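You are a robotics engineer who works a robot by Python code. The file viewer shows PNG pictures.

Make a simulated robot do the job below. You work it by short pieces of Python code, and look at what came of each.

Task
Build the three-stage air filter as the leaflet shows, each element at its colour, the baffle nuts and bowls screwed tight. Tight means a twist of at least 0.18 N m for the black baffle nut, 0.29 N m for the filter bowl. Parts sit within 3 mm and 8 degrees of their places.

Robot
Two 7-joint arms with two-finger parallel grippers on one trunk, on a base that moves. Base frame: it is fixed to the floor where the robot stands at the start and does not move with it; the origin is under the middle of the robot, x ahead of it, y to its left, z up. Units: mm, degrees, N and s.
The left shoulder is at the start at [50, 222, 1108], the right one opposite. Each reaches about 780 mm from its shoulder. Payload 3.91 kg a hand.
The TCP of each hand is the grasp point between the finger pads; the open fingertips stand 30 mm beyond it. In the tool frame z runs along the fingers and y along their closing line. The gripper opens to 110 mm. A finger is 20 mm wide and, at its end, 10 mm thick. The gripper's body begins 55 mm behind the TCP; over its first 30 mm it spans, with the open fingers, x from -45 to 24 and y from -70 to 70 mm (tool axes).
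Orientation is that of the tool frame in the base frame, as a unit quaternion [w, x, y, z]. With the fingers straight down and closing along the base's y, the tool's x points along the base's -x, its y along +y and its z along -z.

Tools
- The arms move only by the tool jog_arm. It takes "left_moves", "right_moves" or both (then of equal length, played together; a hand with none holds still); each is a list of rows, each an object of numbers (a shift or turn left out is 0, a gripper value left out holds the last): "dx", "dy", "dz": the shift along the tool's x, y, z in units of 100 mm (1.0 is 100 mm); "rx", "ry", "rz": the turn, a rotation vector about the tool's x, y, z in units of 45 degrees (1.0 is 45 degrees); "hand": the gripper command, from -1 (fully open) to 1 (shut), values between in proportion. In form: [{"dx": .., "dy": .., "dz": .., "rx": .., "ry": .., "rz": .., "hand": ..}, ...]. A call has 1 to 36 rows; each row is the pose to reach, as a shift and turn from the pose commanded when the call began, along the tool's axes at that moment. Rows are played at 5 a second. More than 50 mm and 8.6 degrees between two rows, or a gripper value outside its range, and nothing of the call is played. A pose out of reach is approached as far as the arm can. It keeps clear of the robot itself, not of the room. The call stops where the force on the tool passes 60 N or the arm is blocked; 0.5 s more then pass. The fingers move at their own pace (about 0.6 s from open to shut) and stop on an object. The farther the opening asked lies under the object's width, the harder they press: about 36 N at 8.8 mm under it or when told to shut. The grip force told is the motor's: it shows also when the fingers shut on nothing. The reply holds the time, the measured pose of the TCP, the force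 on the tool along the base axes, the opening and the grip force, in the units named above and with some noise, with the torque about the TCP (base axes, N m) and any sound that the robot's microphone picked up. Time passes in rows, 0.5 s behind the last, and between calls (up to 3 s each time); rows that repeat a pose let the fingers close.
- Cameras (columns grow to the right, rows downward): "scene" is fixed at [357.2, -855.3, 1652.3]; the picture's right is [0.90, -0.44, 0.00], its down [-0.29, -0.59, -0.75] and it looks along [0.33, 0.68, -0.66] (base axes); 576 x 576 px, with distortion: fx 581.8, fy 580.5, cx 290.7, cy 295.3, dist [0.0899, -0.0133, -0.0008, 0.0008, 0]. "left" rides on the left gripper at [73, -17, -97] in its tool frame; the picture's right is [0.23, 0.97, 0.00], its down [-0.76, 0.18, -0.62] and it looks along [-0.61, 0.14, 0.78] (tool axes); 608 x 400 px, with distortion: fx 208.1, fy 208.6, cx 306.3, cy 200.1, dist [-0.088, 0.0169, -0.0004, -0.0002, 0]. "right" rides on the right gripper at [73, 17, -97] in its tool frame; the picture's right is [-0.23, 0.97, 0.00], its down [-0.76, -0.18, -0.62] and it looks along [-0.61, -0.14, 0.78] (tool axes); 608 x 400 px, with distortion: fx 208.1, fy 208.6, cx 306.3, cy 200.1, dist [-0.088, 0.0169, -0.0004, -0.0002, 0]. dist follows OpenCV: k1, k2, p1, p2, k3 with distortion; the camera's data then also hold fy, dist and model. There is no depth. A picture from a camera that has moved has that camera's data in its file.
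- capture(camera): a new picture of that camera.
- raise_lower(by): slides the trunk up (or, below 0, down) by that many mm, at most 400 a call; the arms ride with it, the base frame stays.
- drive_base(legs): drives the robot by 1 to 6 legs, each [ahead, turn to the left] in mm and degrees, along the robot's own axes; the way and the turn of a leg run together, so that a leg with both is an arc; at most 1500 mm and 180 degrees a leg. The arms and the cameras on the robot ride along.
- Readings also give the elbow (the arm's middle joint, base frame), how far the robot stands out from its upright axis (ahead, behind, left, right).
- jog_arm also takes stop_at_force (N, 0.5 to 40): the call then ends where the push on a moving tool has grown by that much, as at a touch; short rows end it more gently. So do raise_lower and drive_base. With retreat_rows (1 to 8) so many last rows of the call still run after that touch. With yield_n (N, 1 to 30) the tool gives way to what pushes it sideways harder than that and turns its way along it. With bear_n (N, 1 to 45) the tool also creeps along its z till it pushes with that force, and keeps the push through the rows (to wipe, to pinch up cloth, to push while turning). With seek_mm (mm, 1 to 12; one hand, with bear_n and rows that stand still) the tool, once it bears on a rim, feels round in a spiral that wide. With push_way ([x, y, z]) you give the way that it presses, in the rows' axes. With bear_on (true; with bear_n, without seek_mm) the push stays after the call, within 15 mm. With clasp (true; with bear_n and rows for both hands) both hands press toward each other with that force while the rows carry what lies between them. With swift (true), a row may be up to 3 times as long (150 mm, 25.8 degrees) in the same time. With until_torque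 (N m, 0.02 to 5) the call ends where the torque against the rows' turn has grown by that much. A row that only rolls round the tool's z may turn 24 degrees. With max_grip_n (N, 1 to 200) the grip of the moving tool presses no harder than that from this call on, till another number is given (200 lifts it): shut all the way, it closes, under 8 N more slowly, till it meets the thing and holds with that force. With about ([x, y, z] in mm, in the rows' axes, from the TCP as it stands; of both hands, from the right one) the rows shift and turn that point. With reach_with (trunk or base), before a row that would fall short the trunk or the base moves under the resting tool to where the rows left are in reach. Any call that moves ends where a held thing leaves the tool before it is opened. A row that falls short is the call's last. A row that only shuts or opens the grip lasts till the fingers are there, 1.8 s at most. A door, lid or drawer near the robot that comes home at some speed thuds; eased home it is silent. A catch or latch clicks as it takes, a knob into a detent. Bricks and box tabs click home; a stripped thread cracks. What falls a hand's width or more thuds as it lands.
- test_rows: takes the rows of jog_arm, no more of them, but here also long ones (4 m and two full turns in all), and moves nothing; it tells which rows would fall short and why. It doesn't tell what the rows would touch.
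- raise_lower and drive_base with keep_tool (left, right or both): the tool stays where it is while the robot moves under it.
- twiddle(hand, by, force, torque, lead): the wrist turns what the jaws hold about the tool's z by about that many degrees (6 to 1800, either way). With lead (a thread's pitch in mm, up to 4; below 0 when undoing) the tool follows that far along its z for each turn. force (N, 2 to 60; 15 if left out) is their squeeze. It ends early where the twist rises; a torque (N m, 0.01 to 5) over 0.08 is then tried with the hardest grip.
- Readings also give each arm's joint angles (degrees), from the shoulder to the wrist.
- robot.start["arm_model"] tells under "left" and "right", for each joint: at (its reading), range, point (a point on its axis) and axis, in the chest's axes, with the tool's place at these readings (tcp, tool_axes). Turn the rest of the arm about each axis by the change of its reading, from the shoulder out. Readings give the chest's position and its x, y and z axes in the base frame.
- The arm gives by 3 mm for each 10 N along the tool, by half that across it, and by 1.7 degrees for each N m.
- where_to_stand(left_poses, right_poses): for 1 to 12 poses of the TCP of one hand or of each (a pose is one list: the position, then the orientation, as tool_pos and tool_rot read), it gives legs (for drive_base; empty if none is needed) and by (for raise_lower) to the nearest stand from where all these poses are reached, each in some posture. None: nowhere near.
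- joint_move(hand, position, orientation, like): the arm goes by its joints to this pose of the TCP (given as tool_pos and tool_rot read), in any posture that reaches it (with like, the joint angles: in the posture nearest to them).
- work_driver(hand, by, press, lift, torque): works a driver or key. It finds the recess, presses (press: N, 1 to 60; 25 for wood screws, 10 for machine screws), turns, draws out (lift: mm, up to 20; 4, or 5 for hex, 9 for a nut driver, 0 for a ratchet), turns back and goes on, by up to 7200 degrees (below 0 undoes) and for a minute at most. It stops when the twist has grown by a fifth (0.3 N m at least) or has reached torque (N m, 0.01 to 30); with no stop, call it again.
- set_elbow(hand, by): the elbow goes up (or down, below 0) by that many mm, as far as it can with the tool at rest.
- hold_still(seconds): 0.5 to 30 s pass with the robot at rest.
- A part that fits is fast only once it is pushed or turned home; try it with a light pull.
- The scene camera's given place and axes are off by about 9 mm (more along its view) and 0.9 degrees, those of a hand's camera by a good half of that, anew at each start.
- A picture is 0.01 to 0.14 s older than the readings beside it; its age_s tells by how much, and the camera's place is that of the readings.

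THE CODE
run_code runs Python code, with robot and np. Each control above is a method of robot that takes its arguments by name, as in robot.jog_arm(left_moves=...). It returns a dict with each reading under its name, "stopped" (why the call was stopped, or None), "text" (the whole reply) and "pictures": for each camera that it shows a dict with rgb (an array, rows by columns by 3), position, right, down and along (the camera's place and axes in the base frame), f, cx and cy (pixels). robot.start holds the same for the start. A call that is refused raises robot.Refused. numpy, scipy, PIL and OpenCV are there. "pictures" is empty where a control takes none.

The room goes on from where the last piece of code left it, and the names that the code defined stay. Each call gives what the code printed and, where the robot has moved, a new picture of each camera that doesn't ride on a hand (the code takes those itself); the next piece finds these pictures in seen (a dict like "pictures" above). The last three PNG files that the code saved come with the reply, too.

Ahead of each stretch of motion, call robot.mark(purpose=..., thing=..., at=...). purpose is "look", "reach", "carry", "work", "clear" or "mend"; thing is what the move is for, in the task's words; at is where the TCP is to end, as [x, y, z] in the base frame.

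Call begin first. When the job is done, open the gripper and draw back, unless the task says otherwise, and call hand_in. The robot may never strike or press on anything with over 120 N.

Request:
begin()

```text
The code runs in /workdir/runs/start0.
t: 0.0
left_tool_pos: [383.2, 125.9, 1264.1]
left_tool_rot: [0.001, -0.001, 1.0, -0.002]
left_force: [1.0, -0.8, 0.7]
left_moment: [0.0, 0.02, -0.04]
left_grip_width: 109.8
left_grip_force: 0.1
left_joint angles: [140.1, 25.1, -96.6, 74.5, -48.2, 115.2, -123.5]
left_elbow: [230.7, 332.7, 1322.1]
right_tool_pos: [241.6, -140.2, 1179.0]
right_tool_rot: [0.0, -0.001, 1.0, 0.0]
right_force: [0.3, 0.4, -0.1]
right_moment: [0.01, 0.01, 0.06]
right_grip_width: 109.8
right_grip_force: 0.0
right_joint angles: [118.8, 38.7, -61.1, 118.5, -43.3, 115.2, -83.1]
right_elbow: [256.1, -394.2, 1236.7]
trunk travel left (down, up): [-350.0, 132.0]
robot x, y, heading: [2.7, -0.1, 0.1]
stands out: [431.0, 293.0, 397.0, 464.0]
chest position: [-0.1, -0.2, 1108.6]
chest axes: [[1.0, 0.0, 0.0], [0.0, 1.0, 0.0], [0.0, 0.0, 1.0]]
at 0 s; pictures: scene
```

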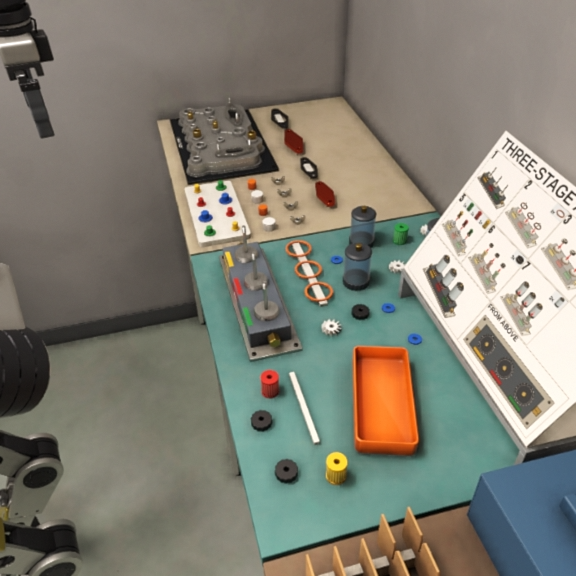

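```python
from PIL import Image
import cv2, json
print(robot.start.keys())
print(json.dumps(robot.start['arm_model'], default=str))
p=robot.start['pictures']
for k,v in p.items():
    print(k,{a:b for a,b in v.items() if a!='rgb'})
def save(img,name,scale=1,box=None):
    im=Image.fromarray(np.asarray(img).astype(np.uint8))
    if box: im=im.crop(box)
    if scale!=1: im=im.resize((int(im.width*scale),int(im.height*scale)),Image.LANCZOS)
    im.save(name)
r=robot.capture(camera='left'); L=r['pictures']['left']
r=robot.capture(camera='right'); R=r['pictures']['right']
save(L['rgb'],'l.png',2); save(R['rgb'],'r.png',2)
save(p['scene']['rgb'],'s.png',2.5)
print({a:b for a,b in L.items() if a!='rgb'})
print(r)
```

```text
dict_keys(['stopped', 'text', 't', 'left_tool_pos', 'left_tool_rot', 'left_force', 'left_moment', 'left_grip_width', 'left_grip_force', 'left_joint angles', 'left_elbow', 'right_tool_pos', 'right_tool_rot', 'right_force', 'right_moment', 'right_grip_width', 'right_grip_force', 'right_joint angles', 'right_elbow', 'trunk travel left (down, up)', 'robot x, y, heading', 'stands out', 'chest position', 'chest axes', 'pictures', 'arm_model'])
{"left": {"at": [140.08, 25.09, -96.56, 74.5, -48.24, 115.16, -123.48], "range": [[-66.0, 170.0], [-23.0, 147.0], [-147.0, 147.0], [2.0, 144.0], [-164.0, 164.0], [-115.0, 115.0], [-172.0, 172.0]], "point": [[50.0, 157.8, 0.0], [50.0, 222.2, 0.0], [101.9, 260.1, 62.0], [230.1, 330.4, 211.7], [285.5, 274.0, 263.0], [383.5, 126.4, 346.5], [383.5, 126.3, 291.5]], "axis": [[0.0, -1.0, 0.0], [-0.7669, 0.0, 0.6417], [-0.5812, -0.424, -0.6946], [0.7308, 0.1034, -0.6747], [-0.5002, 0.7537, -0.4263], [0.8331, 0.5531, 0.0002], [-0.0009, 0.001, 1.0]], "slides": [false, false, false, false, false, false, false], "tcp": [383.6, 126.2, 156.5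], "tool_axes": [[-1.0, -0.0017, -0.0008], [-0.0017, 1.0, -0.001], [0.0009, -0.001, -1.0]]}, "right": {"at": [118.83, 38.71, -61.1, 118.45, -43.33, 115.16, -83.1], "range": [[-66.0, 170.0], [-23.0, 147.0], [-147.0, 147.0], [2.0, 144.0], [-164.0, 164.0], [-115.0, 115.0], [-172.0, 172.0]], "point": [[50.0, -157.8, 0.0], [50.0, -222.2, 0.0], [111.0, -278.1, 33.6], [258.3, -394.7, 125.7], [262.7, -316.4, 178.1], [241.4, -140.4, 261.4], [241.4, -140.4, 206.4]], "axis": [[0.0, -1.0, 0.0], [0.4823, 0.0, -0.876], [0.6835, -0.6254, 0.3763], [-0.687, -0.3771, 0.6211], [-0.1089, 0.8985, 0.4252], [-0.9927, -0.1203, 0.0], [0.0, 0.0, -1.0]], "slides": [false, false, false, false, false, false, false], "tcp": [241.4, -140.4, 71.4], "tool_axes": [[-1.0, -0.0001, 0.0], [-0.0001, 1.0, 0.0], [0.0, 0.0, -1.0]]}}
scene {'position': array([ 357.2, -855.3, 1652.3]), 'right': array([ 0.8971, -0.4417,  0.    ]), 'down': array([-0.2899, -0.5887, -0.7546]), 'along': array([ 0.3334,  0.677 , -0.6562]), 'f': 581.8, 'cx': 290.7, 'cy': 295.3, 'fy': 580.5, 'dist': array([ 0.0899, -0.0133, -0.0008,  0.0008,  0.    ]), 'model': 'radial', 'age_s': 0.066}
right {'position': array([ 168.9, -124.5, 1276. ]), 'right': array([ 0.2275,  0.9738, -0.001 ]), 'down': array([ 0.7635, -0.1777,  0.6209]), 'along': array([ 0.6044, -0.1421, -0.7839]), 'f': 208.1, 'cx': 306.3, 'cy': 200.1, 'fy': 208.6, 'dist': array([-0.088 ,  0.0169, -0.0004, -0.0002,  0.    ]), 'model': 'radial', 'age_s': 0.047}
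left {'position': array([ 309.8,  109.7, 1362.3]), 'right': array([-2.267e-01,  9.740e-01, -1.000e-04]), 'down': array([0.7618, 0.1773, 0.6232]), 'along': array([ 0.6069,  0.1413, -0.7821]), 'f': 208.1, 'cx': 306.3, 'cy': 200.1, 'fy': 208.6, 'dist': array([-0.088 ,  0.0169, -0.0004, -0.0002,  0.    ]), 'model': 'radial', 'age_s': 0.039}
{'position': array([ 309.8,  109.7, 1362.3]), 'right': array([-2.267e-01,  9.740e-01, -1.000e-04]), 'down': array([0.7618, 0.1773, 0.6232]), 'along': array([ 0.6069,  0.1413, -0.7821]), 'f': 208.1, 'cx': 306.3, 'cy': 200.1, 'fy': 208.6, 'dist': array([-0.088 ,  0.0169, -0.0004, -0.0002,  0.    ]), 'model': 'radial', 'age_s': 0.039}
{'stopped': None, 'text': 'taken', 'taken': '', 'pictures': {'right': {'position': array([ 168.9, -124.5, 1276. ]), 'right': array([ 0.2275,  0.9738, -0.001 ]), 'down': array([ 0.7635, -0.1777,  0.6209]), 'along': array([ 0.6044, -0.1421, -0.7839]), 'f': 208.1, 'cx': 306.3, 'cy': 200.1, 'fy': 208.6, 'dist': array([-0.088 ,  0.0169, -0.0004, -0.0002,  0.    ]), 'model': 'radial', 'age_s': 0.047, 'rgb': array([[[ 77,  75,  72],
        [ 75,  73,  69],
        [ 83,  81,  76],
        ...,
        [ 98,  94,  86],
        [ 98,  93,  86],
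        [ 98,  93,  85]],

       [[ 80,  78,  75],
        [ 78,  76,  72],
        [ 75,  73,  68],
        ...,
        [ 99,  94,  87],
        [ 98,  94,  87],
        [ 98,  93,  86]],

       [[ 79,  77,  74],
        [ 79,  78,  74],
        [ 76,  75,  70],
        ...,
        [100,  95,  87],
        [101,  96,  89],
        [100,  95,  88]],

       ...,

       [[ 50,  52,  44],
        [ 51,  53,  45],
        [ 51,  53,  45],
        ...,
        [112, 106,  98],
        [114, 108, 100],
        [112, 106,  99]],

       [[ 52,  54,  45],
        [ 51,  53,  45],
        [ 52,  55,  47],
        ...,
        [113, 107,  99],
        [113, 107, 100],
        [112, 106,  98]],

       [[ 56,  58,  49],
        [ 57,  59,  51],
        [ 56,  59,  51],
        ...,
        [112, 107,  99],
        [113, 107,  99],
        [112, 107,  99]]], shape=(400, 608, 3), dtype=uint8)}}}
at 0 s; pictures: l.png, r.png, s.png
```

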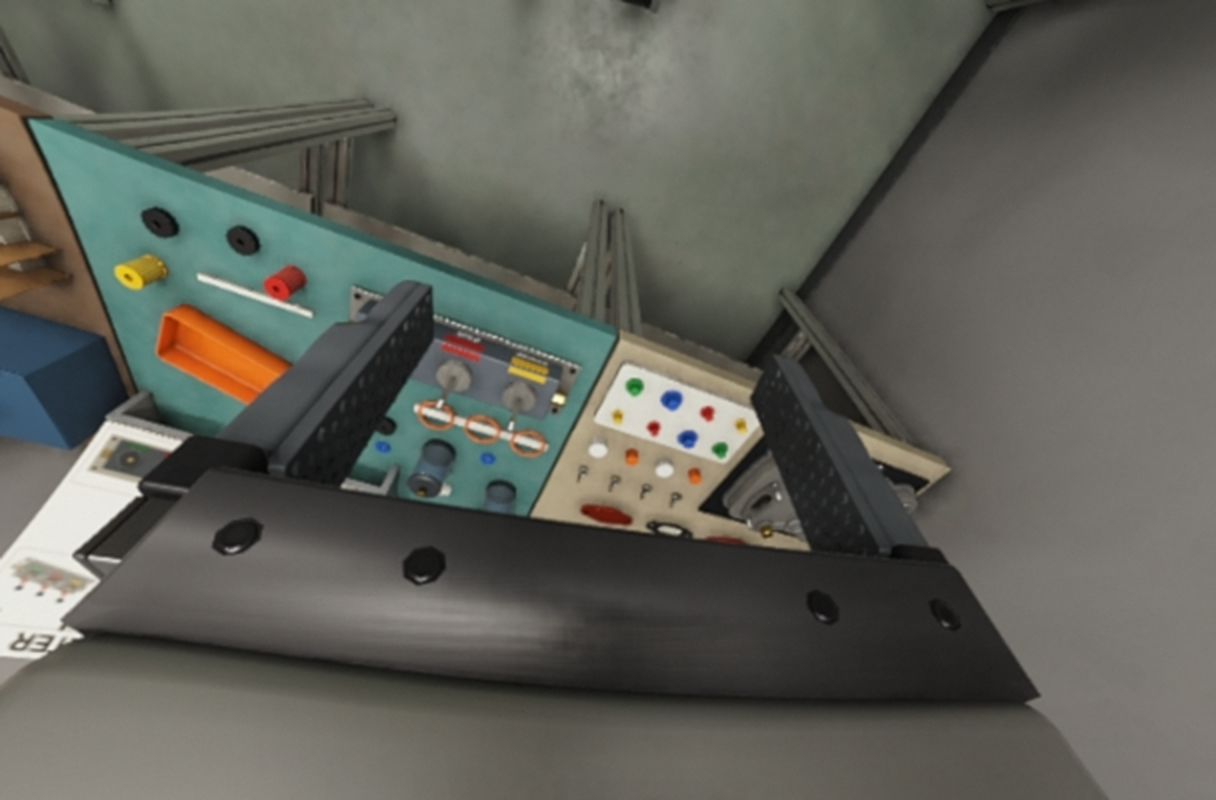

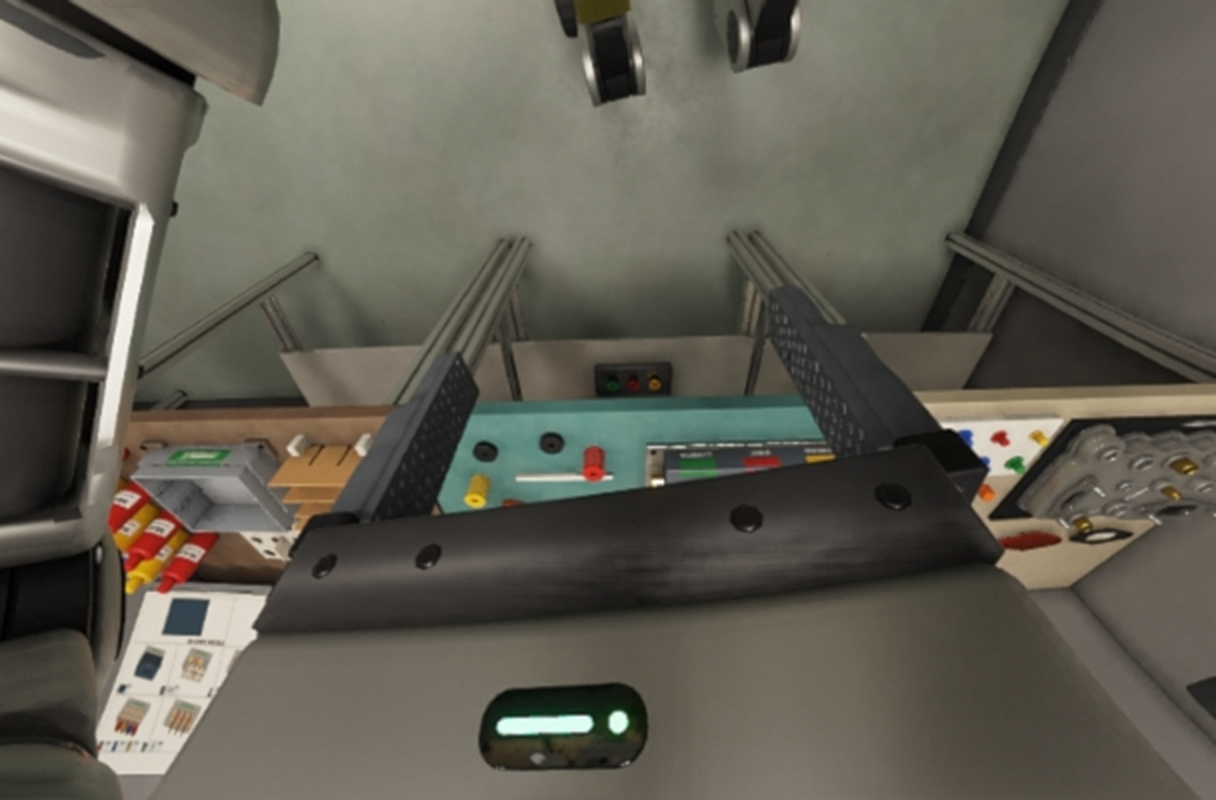

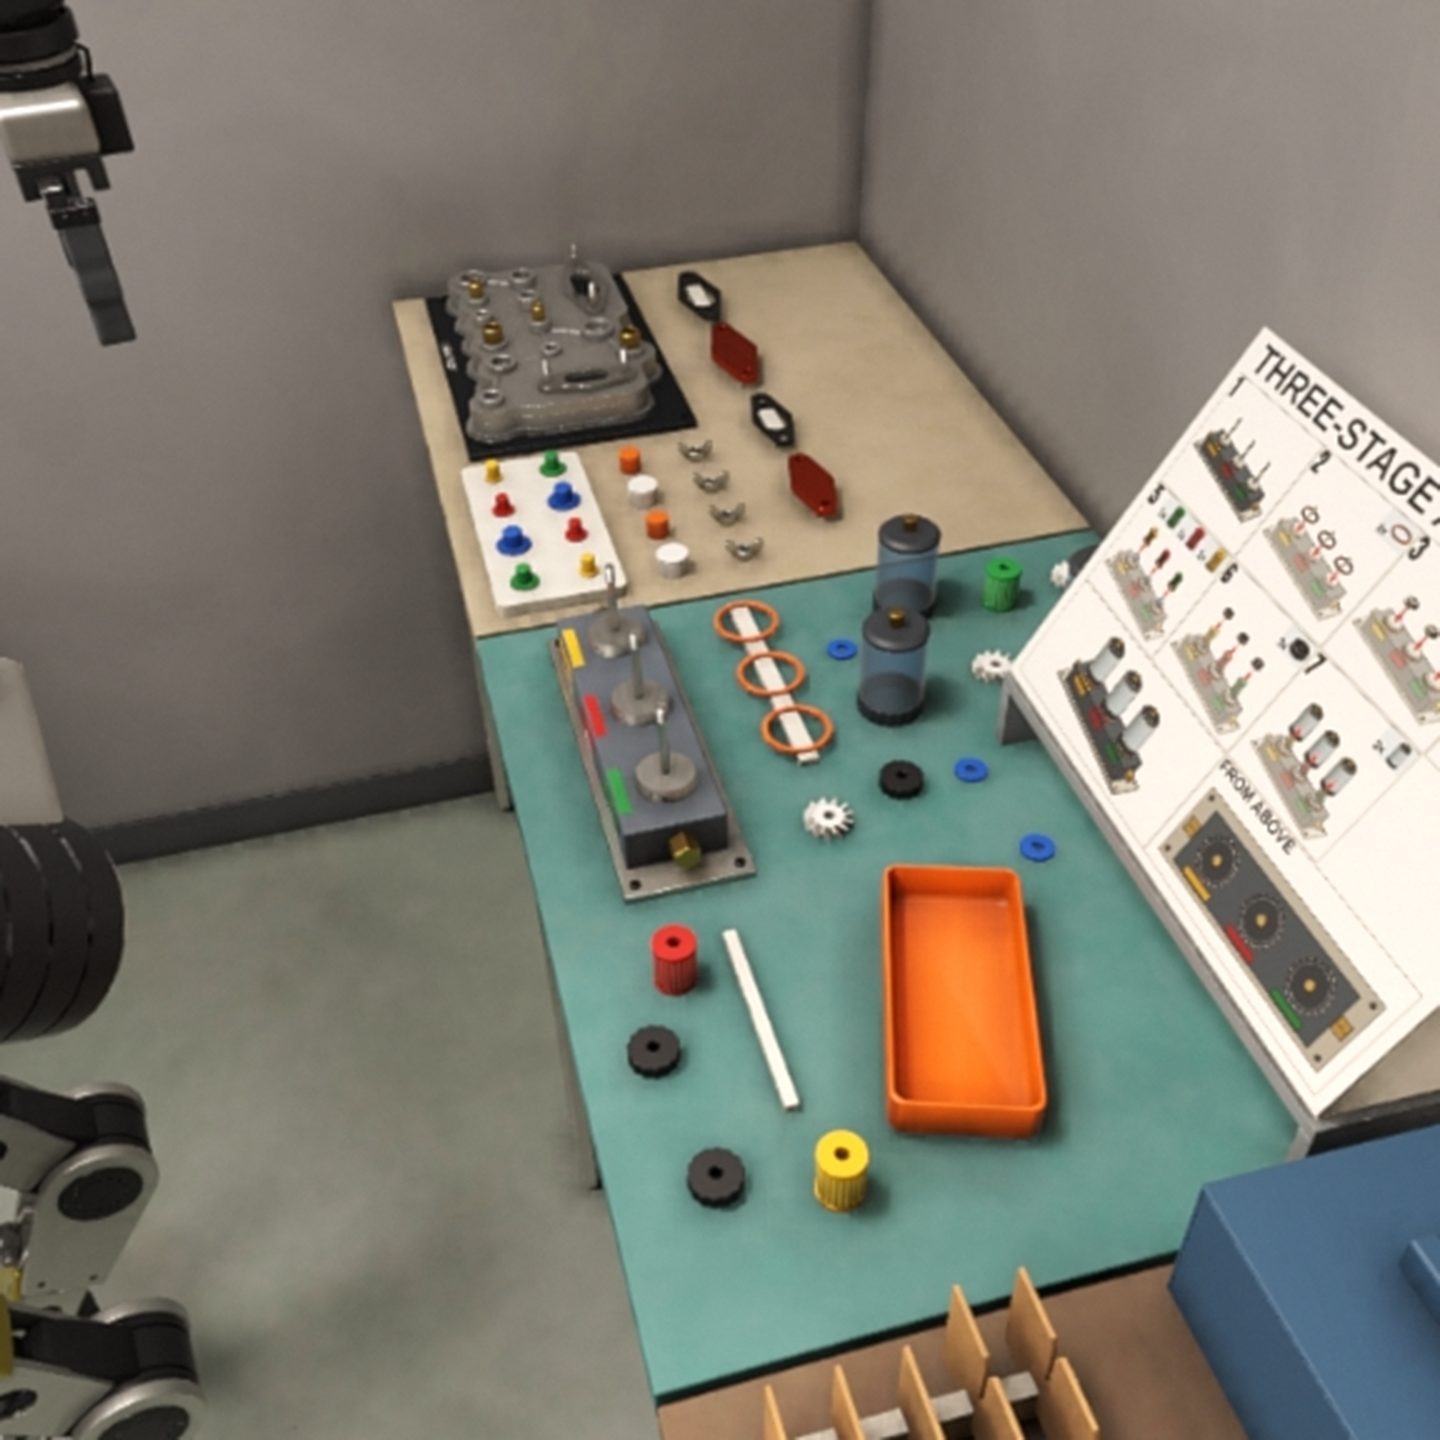

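```python
def cap(cam,n=1):
    ims=[];P=None
    for i in range(n):
        P=robot.capture(camera=cam)['pictures'][cam]
        ims.append(P['rgb'].astype(np.float32))
    P=dict(P); P['rgb']=np.mean(ims,0).round().astype(np.uint8); P['f32']=np.mean(ims,0)
    return P
S0=cap('scene',8)
L0=cap('left',6); R0=cap('right',6)
save(S0['rgb'],'a.png',6,(396,120,576,320))
save(S0['rgb'],'b.png',6,(210,195,450,365))
save(S0['rgb'],'c.png',6,(210,330,450,500))
```

```text
at 0 s; pictures: a.png, b.png, c.png
```

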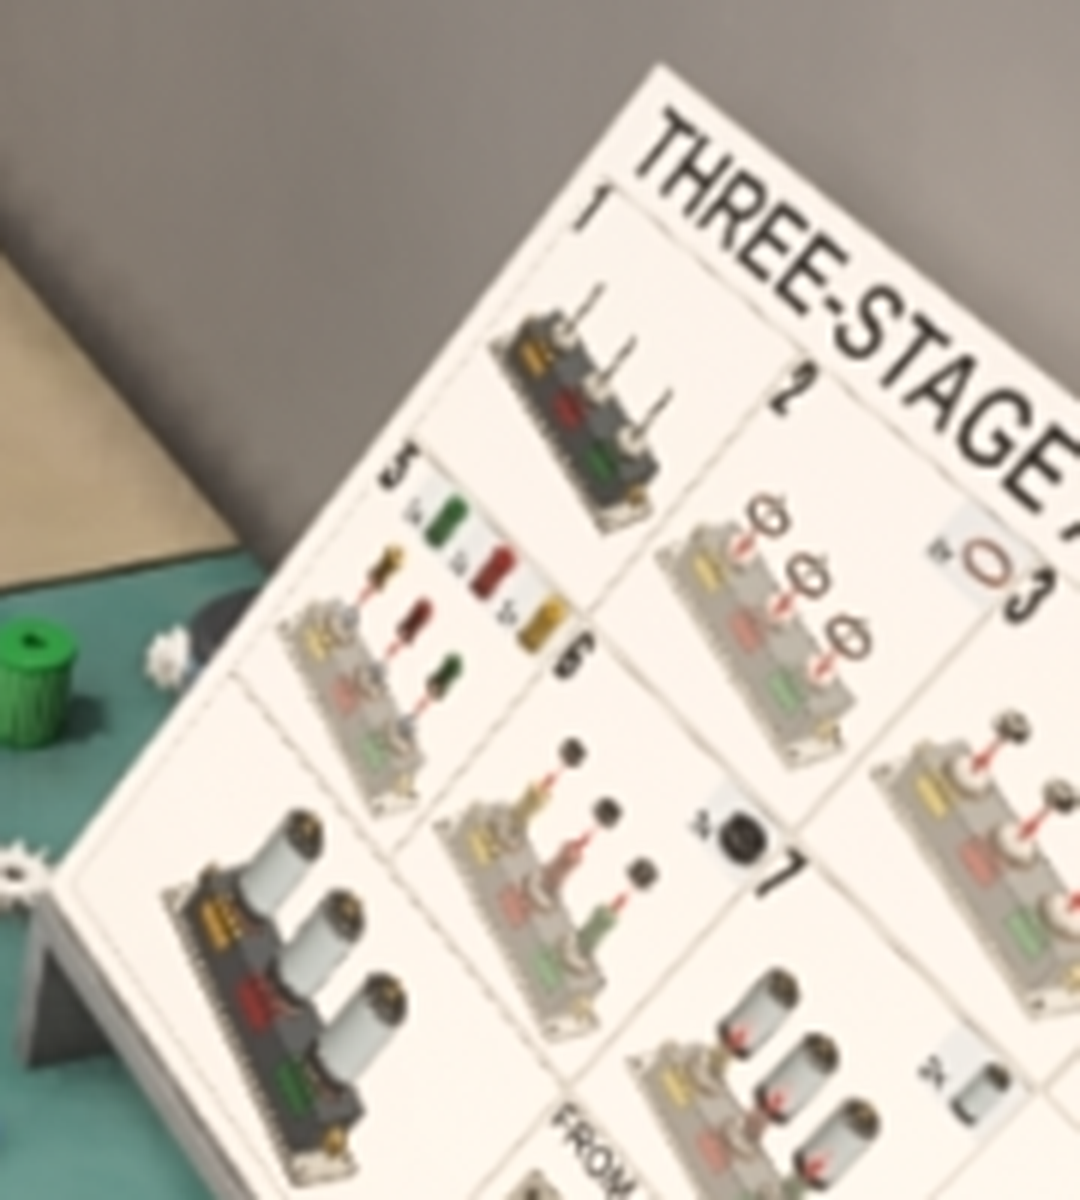

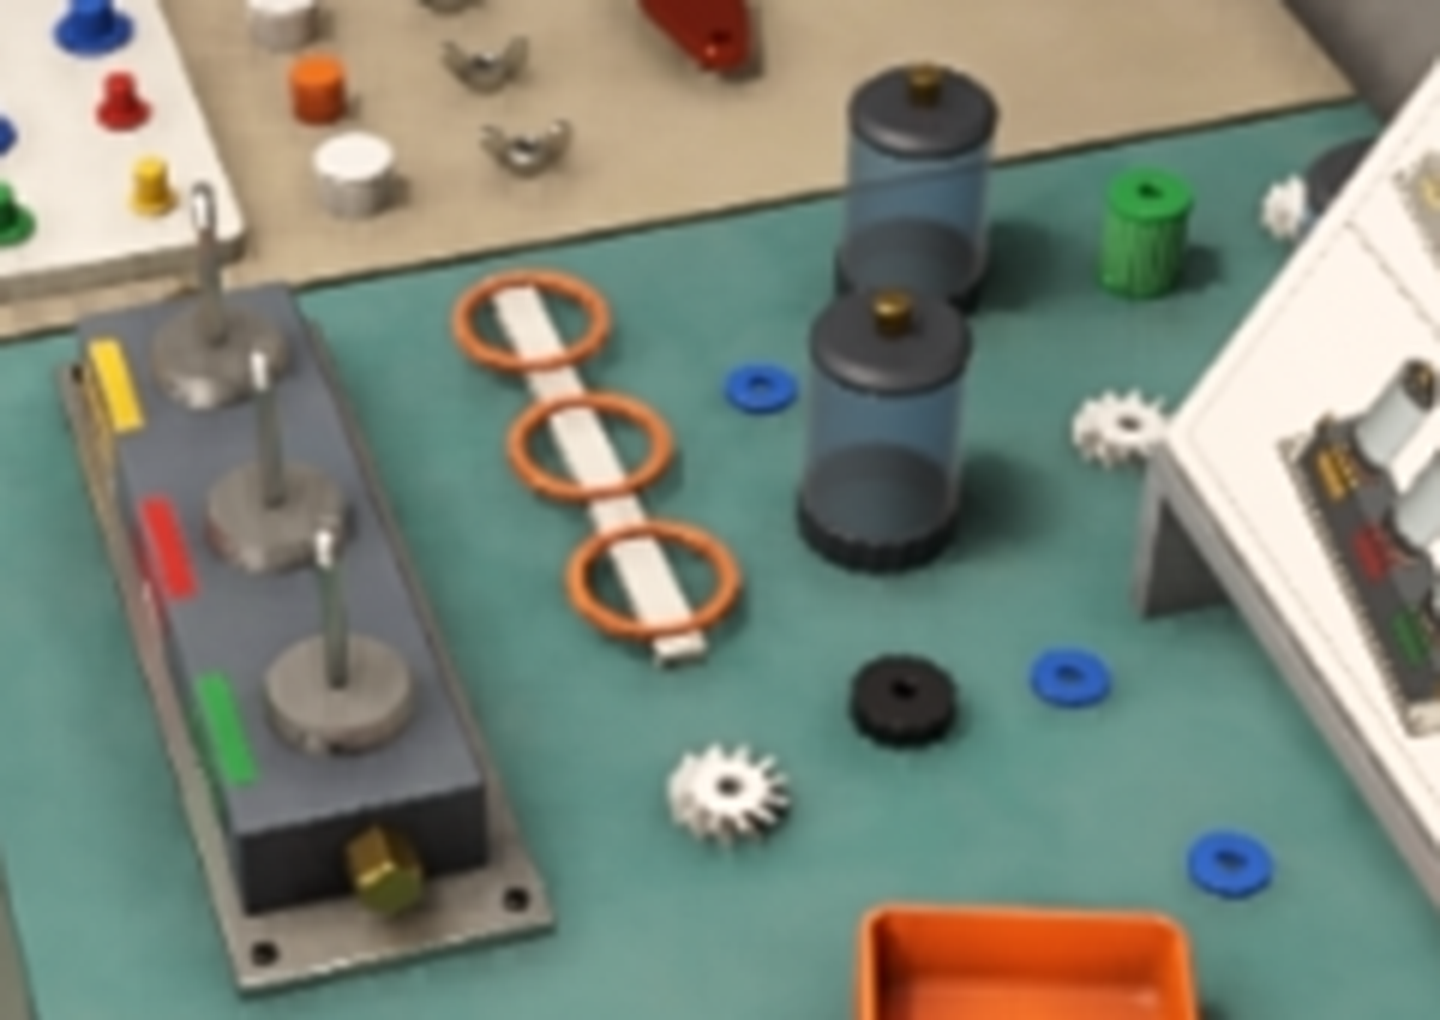

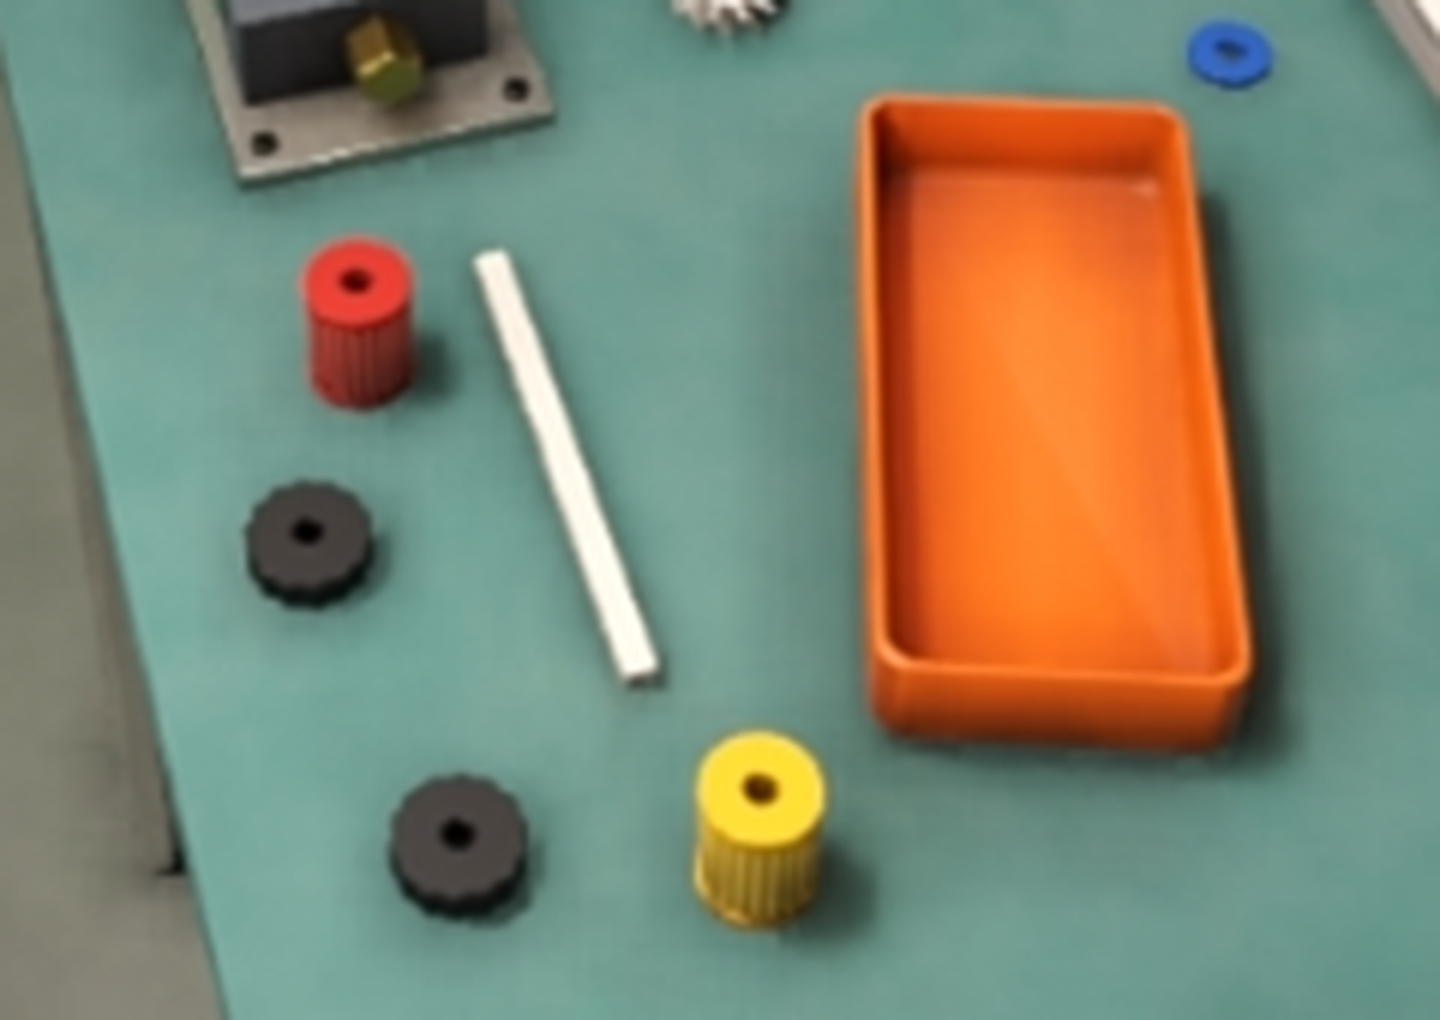

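```python
from scipy.spatial.transform import Rotation as Rot
from scipy.optimize import least_squares
np.set_printoptions(precision=2,suppress=True,linewidth=160)
def Kof(P): return np.array([[P['f'],0,P['cx']],[0,P['fy'],P['cy']],[0,0,1.]])
def Rof(P):
    M=np.array([P['right'],P['down'],P['along']],float)
    U,_,Vt=np.linalg.svd(M); return U@Vt
def undist(P,uv):
    uv=np.asarray(uv,float).reshape(-1,1,2)
    return cv2.undistortPointsIter(uv,Kof(P),np.asarray(P['dist'],float),None,None,(cv2.TERM_CRITERIA_COUNT|cv2.TERM_CRITERIA_EPS,100,1e-9)).reshape(-1,2)
def ray(P,uv):
    n=undist(P,uv); d=np.c_[n,np.ones(len(n))]@Rof(P); d/=np.linalg.norm(d,axis=1)[:,None]
    return d if np.ndim(uv)>1 else d[0]
def proj(P,X):
    X=np.asarray(X,float); c=(X.reshape(-1,3)-P['position'])@Rof(P).T
    x=c[:,0]/c[:,2];y=c[:,1]/c[:,2];k1,k2,p1,p2,k3=P['dist'];r2=x*x+y*y
    f=1+k1*r2+k2*r2*r2+k3*r2**3
    xd=x*f+2*p1*x*y+p2*(r2+2*x*x); yd=y*f+p1*(r2+2*y*y)+2*p2*x*y
    o=np.c_[P['f']*xd+P['cx'],P['fy']*yd+P['cy']]
    return o if X.ndim>1 else o[0]
def onz(P,uv,z):
    d=ray(P,uv); o=np.asarray(P['position'],float)
    if d.ndim==1: return o+d*(z-o[2])/d[2]
    return o+d*((z-o[2])/d[:,2])[:,None]
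def tri(obs):
    A=np.zeros((3,3));b=np.zeros(3)
    for P,uv in obs:
        d=ray(P,uv);M=np.eye(3)-np.outer(d,d);A+=M;b+=M@P['position']
    X=np.linalg.solve(A,b)
    return X,[round(float(np.linalg.norm(np.cross(X-P['position'],ray(P,uv)))),1) for P,uv in obs]
def s25(u,v): return ((u+.5)/2.5-.5,(v+.5)/2.5-.5)
def h2(u,v): return ((u+.5)/2-.5,(v+.5)/2-.5)
pts={'nutA':[(S0,s25(716,1172)),(L0,h2(158,223)),(R0,h2(484,453))],
'nutB':[(S0,s25(653,1046)),(L0,h2(242,241)),(R0,h2(551,444))],
'yel':[(S0,s25(841,1153)),(L0,h2(128,277)),(R0,h2(475,499))],
'red':[(S0,s25(673,942)),(L0,h2(279,289)),(R0,h2(594,473))],
'w1':[(S0,s25(842,649)),(L0,h2(488,458))],
'w2':[(S0,s25(970,769)),(L0,h2(383,447))],
'nutC':[(S0,s25(901,774)),(L0,h2(384,426))],
'ring1':[(S0,s25(746,621)),(L0,h2(528,443))],
'ring2':[(S0,s25(770,673)),(L0,h2(483,429))],
'ring3':[(S0,s25(796,729)),(L0,h2(436,415))],
'bowl1top':[(S0,s25(897,614)),(L0,h2(420,493))],
'corner':[(S0,s25(477,638)),(L0,h2(618,335))],
'corner2':[(S0,s25(657,1398)),(L0,h2(28,120))],
'studY':[(S0,s25(610,568)),(L0,h2(511,428))],
'studR':[(S0,s25(634,638)),(L0,h2(440,405))],
}
for k,o in pts.items(): print(k,*tri(o))
save(L0['rgb'],'a.png',7,(150,130,330,270))
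save(R0['rgb'],'b.png',7,(220,170,430,270))
save(L0['rgb'],'c.png',7,(0,170,160,340))
```

```text
nutA [ 557.28 -407.63  860.54] [16.4, 7.4, 12.8]
nutB [ 560.99 -305.41  860.23] [16.5, 7.2, 12.1]
yel [ 622.6  -446.22  889.57] [15.6, 7.7, 14.3]
red [ 602.82 -252.06  887.64] [15.0, 6.1, 11.2]
w1 [892.99  16.81 858.48] [11.8, 11.8]
w2 [ 905.26 -168.16  861.72] [10.8, 10.8]
nutC [ 846.37 -156.39  869.13] [12.1, 12.1]
ring1 [831.3   83.61 865.59] [11.6, 11.6]
ring2 [815.76   7.32 866.05] [11.4, 11.4]
ring3 [800.4  -68.6  867.55] [10.8, 10.8]
bowl1top [889.93 -69.69 955.47] [10.2, 10.2]
corner [606.84 185.39 851.65] [14.5, 14.5]
corner2 [ 476.7  -508.68  857.34] [9.2, 9.2]
studY [697.66  65.52 974.86] [11.1, 11.1]
studR [679.72 -25.03 972.89] [9.9, 9.9]
at 0 s; pictures: a.png, b.png, c.png
```

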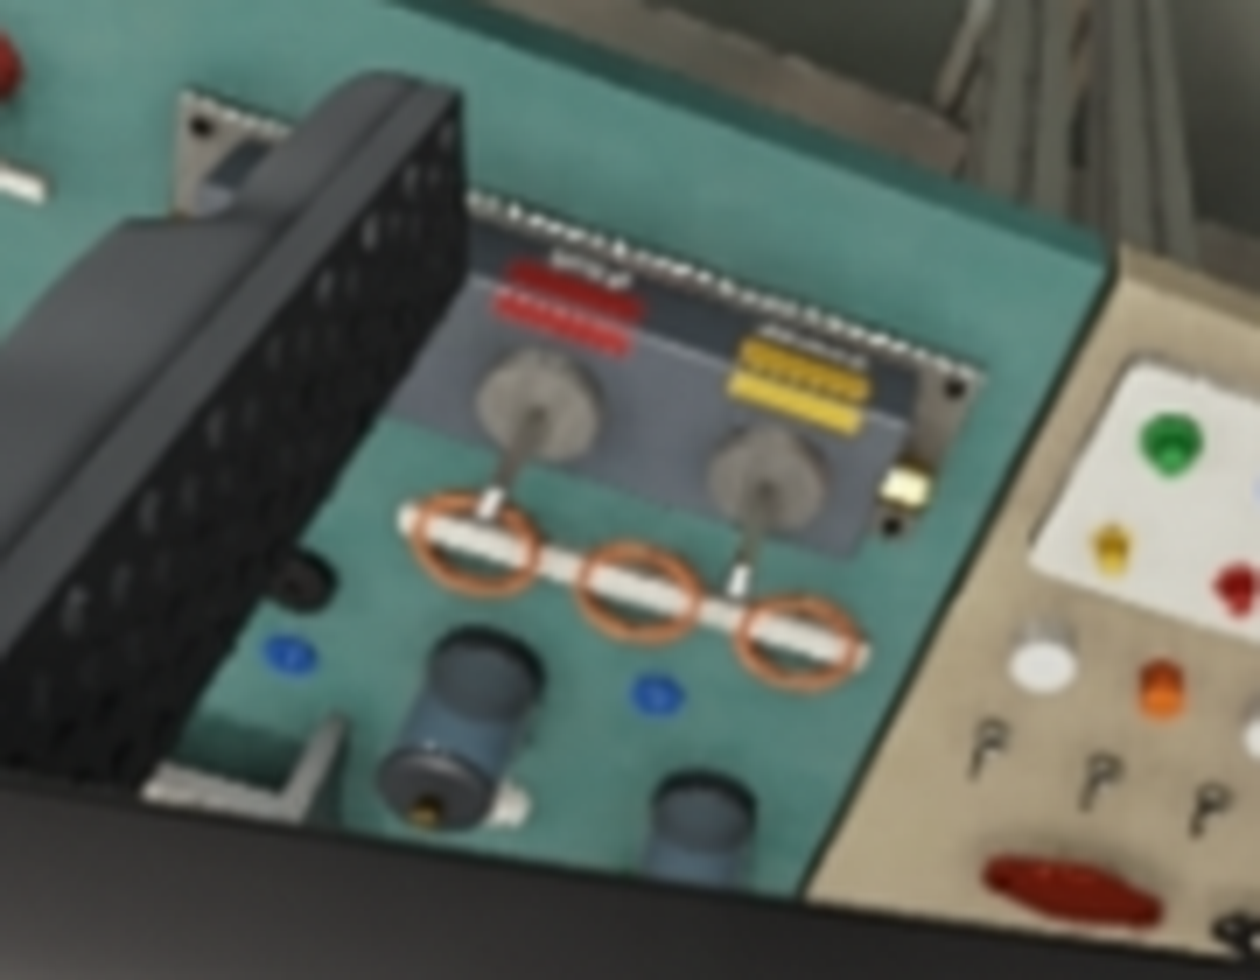

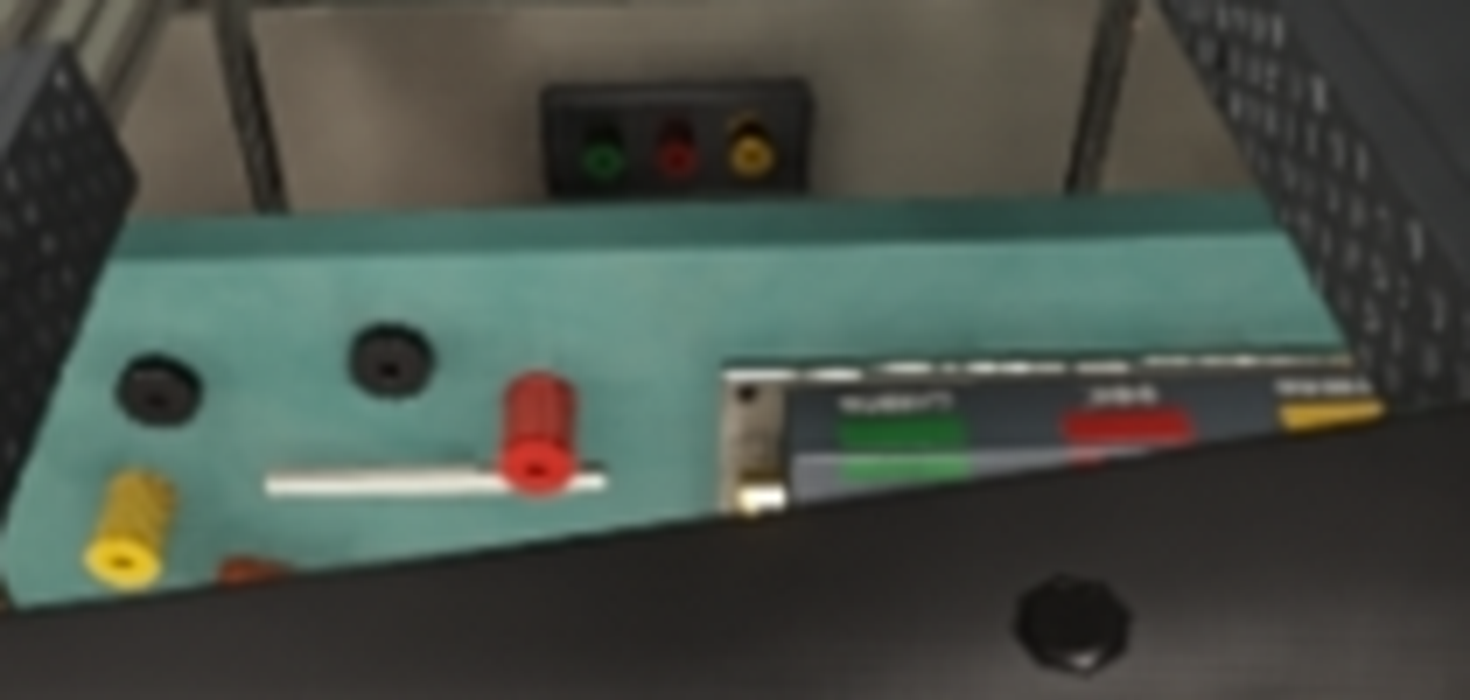

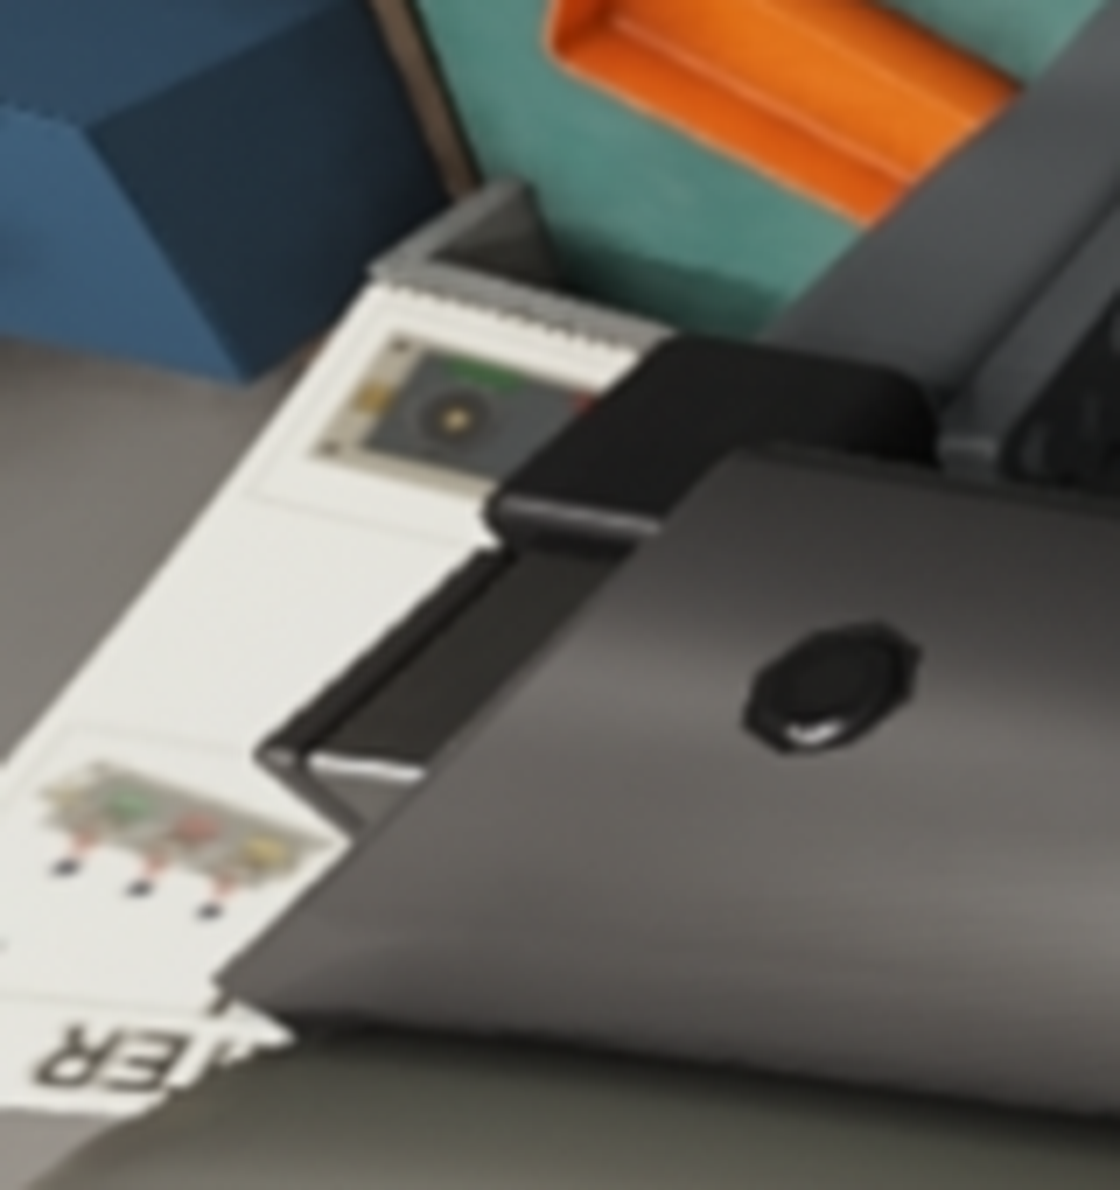

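```python
def b6(u,v,x0=210,y0=195): return ((u+.5)/6-.5+x0,(v+.5)/6-.5+y0)
ZT=850
c1=onz(S0,s25(477,638),ZT);c2=onz(S0,s25(657,1398),ZT);c3=onz(S0,s25(1088,530),ZT)
print(c1,c2,c3,np.linalg.norm(c1-c2),np.linalg.norm(c1-c3))
ey=(c1-c2)/np.linalg.norm(c1-c2);ex=np.array([ey[1],-ey[0],0]);print(ex,np.degrees(np.arctan2(ex[1],ex[0])))
it={'ringY':(b6(532,322),12),'ringR':(b6(590,446),12),'ringG':(b6(653,578),12),'sw1':(b6(728,786),12),'sw2':(b6(1128,424),12),'sw3':(b6(1305,205),12),
'w1':(b6(760,385),4),'w2':(b6(1070,675),4),'w3':(b6(1229,860),4),'nutC':(b6(904,690),14),'green':(b6(1149,191),45),
'bowl1':(b6(880,510),5),'bowl1top':(b6(890,335),100),'bowl2top':(b6(924,105),100),'bowl3top':(b6(1380,180),100),
'bossG':(b6(338,685),55),'bossR':(b6(275,500),55),'bossY':(b6(217,340),55),
'red':(s25(673,942),45),'yel':(s25(841,1153),45),'nutA':(s25(716,1172),14),'nutB':(s25(653,1046),14),
'leafL':(b6(1143,615),0),'leafR':(s25(1290,1160),0),'plate1':(b6(243,990),0),'plate2':(b6(553,922),0),
'tray1':(s25(885,868),40),'tray2':(s25(1015,872),40),'tray3':(s25(1045,1105),40),'tray4':(s25(890,1100),40)}
for k,(uv,h) in it.items():
    X=onz(S0,uv,ZT+h);print(k,X,'depth %.0f along %.0f'%((X-c1)@ex,(X-c1)@ey))
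print(robot.start['text'])
```

```text
[622.1  199.23 850.  ] [ 487.2  -503.85  850.  ] [1228.16   99.22  850.  ] 715.9117264825106 614.2568082640162
[ 0.98 -0.19  0.  ] -10.861365379218881
ringY [846.54  99.48 862.  ] depth 239 along -56
ringR [831.27  22.36 862.  ] depth 239 along -134
ringG [816.77 -52.98 862.  ] depth 239 along -211
sw1 [ 789.21 -155.62  862.  ] depth 231 along -317
sw2 [1013.34  -53.24  862.  ] depth 432 along -174
sw3 [1154.38   33.2   862.  ] depth 554 along -63
w1 [910.27  35.74 854.  ] depth 314 along -106
w2 [ 924.24 -152.15  854.  ] depth 363 along -288
w3 [ 920.56 -248.79  854.  ] depth 378 along -384
nutC [ 863.44 -142.89  864.  ] depth 301 along -291
green [1074.18   30.15  895.  ] depth 476 along -81
bowl1 [911.62 -48.72 855.  ] depth 331 along -189
bowl1top [896.45 -66.68 950.  ] depth 320 along -209
bowl2top [980.46  48.68 950.  ] depth 380 along -80
bowl3top [1098.24  -64.81  950.  ] depth 517 along -170
bossG [677.15 -98.59 905.  ] depth 110 along -282
bossR [696.46  -4.47 905.  ] depth 111 along -186
bossY [714.11  87.5  905.  ] depth 111 along -92
red [ 615.03 -247.45  895.  ] depth 77 along -440
yel [ 636.36 -440.91  895.  ] depth 135 along -626
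nutA [ 572.58 -401.84  864.  ] depth 65 along -600
nutB [ 576.16 -298.87  864.  ] depth 49 along -498
leafL [ 967.01 -133.55  850.  ] depth 401 along -262
leafR [ 901.52 -540.34  850.  ] depth 414 along -674
plate1 [ 616.14 -158.2   850.  ] depth 62 along -352
plate2 [ 715.7  -174.78  850.  ] depth 162 along -350
tray1 [ 783.69 -247.08  890.  ] depth 243 along -408
tray2 [ 865.44 -291.44  890.  ] depth 331 along -436
tray3 [ 767.62 -463.3   890.  ] depth 268 along -623
tray4 [ 683.94 -418.95  890.  ] depth 177 along -595
t: 0.0
left_tool_pos: [383.2, 125.9, 1264.1]
left_tool_rot: [0.001, -0.001, 1.0, -0.002]
left_force: [1.0, -0.8, 0.7]
left_moment: [0.0, 0.02, -0.04]
left_grip_width: 109.8
left_grip_force: 0.1
left_joint angles: [140.1, 25.1, -96.6, 74.5, -48.2, 115.2, -123.5]
left_elbow: [230.7, 332.7, 1322.1]
right_tool_pos: [241.6, -140.2, 1179.0]
right_tool_rot: [0.0, -0.001, 1.0, 0.0]
right_force: [0.3, 0.4, -0.1]
right_moment: [0.01, 0.01, 0.06]
right_grip_width: 109.8
right_grip_force: 0.0
right_joint angles: [118.8, 38.7, -61.1, 118.5, -43.3, 115.2, -83.1]
right_elbow: [256.1, -394.2, 1236.7]
trunk travel left (down, up): [-350.0, 132.0]
robot x, y, heading: [2.7, -0.1, 0.1]
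stands out: [431.0, 293.0, 397.0, 464.0]
chest position: [-0.1, -0.2, 1108.6]
chest axes: [[1.0, 0.0, 0.0], [0.0, 1.0, 0.0], [0.0, 0.0, 1.0]]
at 0 s; pictures: none, as the robot has not moved
```

```python
def D(X): return 'depth %.0f along %.0f'%((X-c1)@ex,(X-c1)@ey)
for nm,P,uv,z in [('leg R',R0,h2(515,240),0),('leg L',R0,h2(745,235),0),('legL (L)',L0,h2(610,205),0),('legR (L)',L0,h2(385,112),0),('legL S',S0,s25(505,808),0),('legR S',S0,s25(595,1188),0),
  ('wheel',R0,h2(615,100),80),('wheel2',R0,h2(765,68),80),('wheelS',S0,s25(150,1190),80),('wheelS2',S0,s25(200,1420),80)]:
    X=onz(P,uv,z);print(nm,X,D(X))
print(tri([(R0,h2(615,70)),(S0,s25(140,1420))]),tri([(R0,h2(765,35)),(S0,s25(100,1180))]))
for z in (200,300,400):
    print(z,D(onz(R0,h2(620,338),z)),D(onz(L0,h2(450,240),z)))
def qdown(yaw,tilt=0):
    # yaw: heading of tool -x about base z ; tilt: fingers lean forward
    R=Rot.from_euler('z',yaw,degrees=True)*Rot.from_euler('y',180-tilt,degrees=True)
    return R
def q_of(R):
    q=R.as_quat(); return [float(q[3]),float(q[0]),float(q[1]),float(q[2])]
def pose(p,R): return [float(v) for v in p]+q_of(R)
for nm,p in [('sw3',[1154,33,885]),('bowl3',[1098,-65,940]),('green',[1074,30,900]),('sw2',[1013,-53,885]),('stud',[700,0,1000])]:
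    for hand in ('left','right'):
        try:
            print(nm,hand,robot.where_to_stand(**{hand+'_poses':[pose(p,qdown(-11))]})['text'])
        except Exception as e: print(nm,e)
```

```text
leg R [ 480.28 -504.64    0.  ] depth -7 along -718
leg L [622.1  178.16   0.  ] depth 4 along -21
legL (L) [618.26 171.68   0.  ] depth 1 along -28
legR (L) [ 503.57 -504.16    0.  ] depth 16 along -713
legL S [793.21 855.44   0.  ] depth 44 along 677
legR S [661.1  142.78   0.  ] depth 49 along -48
wheel [ 197.69 -127.71   80.  ] depth -355 along -401
wheel2 [208.25 229.84  80.  ] depth -412 along -48
wheelS [172.03 332.59  80.  ] depth -467 along 46
wheelS2 [174.84  30.48  80.  ] depth -407 along -250
(array([ 155.21, -114.61,  375.78]), [9.3, 9.3]) (array([157.39, 150.14, 363.15]), [7.1, 7.1])
200 depth 233 along -409 depth 219 along -418
300 depth 176 along -408 depth 175 along -395
400 depth 118 along -408 depth 132 along -371
sw3 left legs: None
by: None
sw3 right legs: None
by: None
bowl3 left legs: None
by: None
bowl3 right legs: None
by: None
green left legs: None
by: None
green right legs: [[300.0, 0.0], [0.0, 90.0]]
by: 0.0
sw2 left legs: [[0.0, -14.0], [309.2, 0.0], [0.0, -46.0]]
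by: 0.0
sw2 right legs: [[300.0, 0.0], [0.0, 60.0]]
by: 0.0
stud left legs: [[0.0, -18.4], [237.2, 0.0], [0.0, 18.4]]
by: 0.0
stud right legs: [[0.0, 18.4], [237.2, 0.0], [0.0, -18.4]]
by: 0.0
at 0 s; pictures: scene
```

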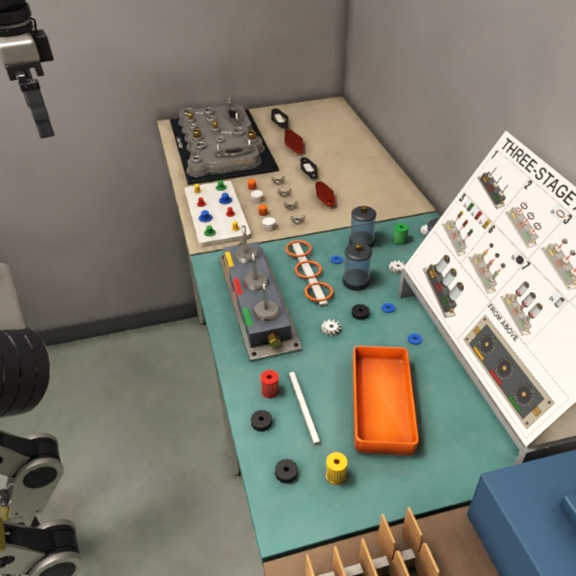

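```python
for p,yaw in [([-1200,0,1000],180),([-1500,0,1000],180),([200,-1300,1100],-90),([900,0,885],-11),([950,0,885],-11),([1000,0,885],-11),([1050,0,885],-11),([1100,0,885],-11)]:
    r=robot.where_to_stand(left_poses=[pose(p,qdown(yaw))]);print(p,r['text'].replace('\n',' '))
for tilt in (15,30,45):
  for nm,p in [('sw3',[1154,33,885]),('bowl3',[1098,-65,940])]:
    r=robot.where_to_stand(left_poses=[pose(p,qdown(-11,tilt))]);print(nm,tilt,r['text'].replace('\n',' '))
print(qdown(0,30).as_matrix())
for y in (-200,-100,0,100,200):
    for uv in [(9,265),(24,330),(10,500),(62,478),(80,565)]:
        d=ray(S0,uv);o=S0['position'];print(y,uv,o+d*(y-o[1])/d[1],end=' | ')
    print()
save(S0['rgb'],'a.png',4,(0,240,140,576))
save(R0['rgb'],'b.png',6,(220,0,460,130))
```

```text
[-1200, 0, 1000] legs: [[0.0, 18.4], [-711.5, 0.0], [0.0, 11.6]] by: 0.0
[-1500, 0, 1000] legs: [[0.0, 26.6], [-1341.6, 0.0], [0.0, -11.6]] by: 100.0
[200, -1300, 1100] legs: [[0.0, 82.9], [-1209.3, 0.0], [0.0, -82.9]] by: 100.0
[900, 0, 885] legs: [[0.0, -21.8], [403.9, 0.0], [0.0, 6.8]] by: 0.0
[950, 0, 885] legs: [[0.0, -21.8], [403.9, 0.0], [0.0, 6.8]] by: 0.0
[1000, 0, 885] legs: [[0.0, -14.0], [309.2, 0.0], [0.0, -46.0]] by: 0.0
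[1050, 0, 885] legs: [[0.0, -14.0], [309.2, 0.0], [0.0, -46.0]] by: 0.0
[1100, 0, 885] legs: None by: None
sw3 15 legs: None by: None
bowl3 15 legs: [[0.0, -14.0], [309.2, 0.0], [0.0, -46.0]] by: 0.0
sw3 30 legs: [[300.0, 0.0], [0.0, -60.0]] by: 0.0
bowl3 30 legs: [[0.0, -14.0], [309.2, 0.0], [0.0, -46.0]] by: 0.0
sw3 45 legs: [[300.0, 0.0], [0.0, -60.0]] by: -100.0
bowl3 45 legs: [[300.0, 0.0], [0.0, -60.0]] by: 0.0
[[-0.87  0.    0.5 ]
 [ 0.    1.    0.  ]
 [-0.5   0.   -0.87]]
-200 (9, 265) [ 301.3  -200.   1210.89] | -200 (24, 330) [ 288.53 -200.   1106.64] | -200 (10, 500) [ 177.   -200.    773.24] | -200 (62, 478) [ 256.73 -200.    776.83] | -200 (80, 565) [ 224.74 -200.    497.88] | 
-100 (9, 265) [ 292.77 -100.   1143.52] | -100 (24, 330) [ 278.05 -100.   1023.37] | -100 (10, 500) [ 149.5  -100.    639.09] | -100 (62, 478) [ 241.4  -100.    643.23] | -100 (80, 565) [ 204.52 -100.    321.72] | 
0 (9, 265) [ 284.24    0.   1076.16] | 0 (24, 330) [267.58   0.   940.1 ] | 0 (10, 500) [122.     0.   504.94] | 0 (62, 478) [226.06   0.   509.63] | 0 (80, 565) [184.31   0.   145.55] | 
100 (9, 265) [ 275.7  100.  1008.8] | 100 (24, 330) [257.1  100.   856.83] | 100 (10, 500) [ 94.5 100.  370.8] | 100 (62, 478) [210.73 100.   376.04] | 100 (80, 565) [164.09 100.   -30.62] | 
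200 (9, 265) [267.17 200.   941.44] | 200 (24, 330) [246.62 200.   773.56] | 200 (10, 500) [ 67.   200.   236.65] | 200 (62, 478) [195.4  200.   242.44] | 200 (80, 565) [ 143.88  200.   -206.78] |
at 0 s; pictures: scene, a.png, b.png
```

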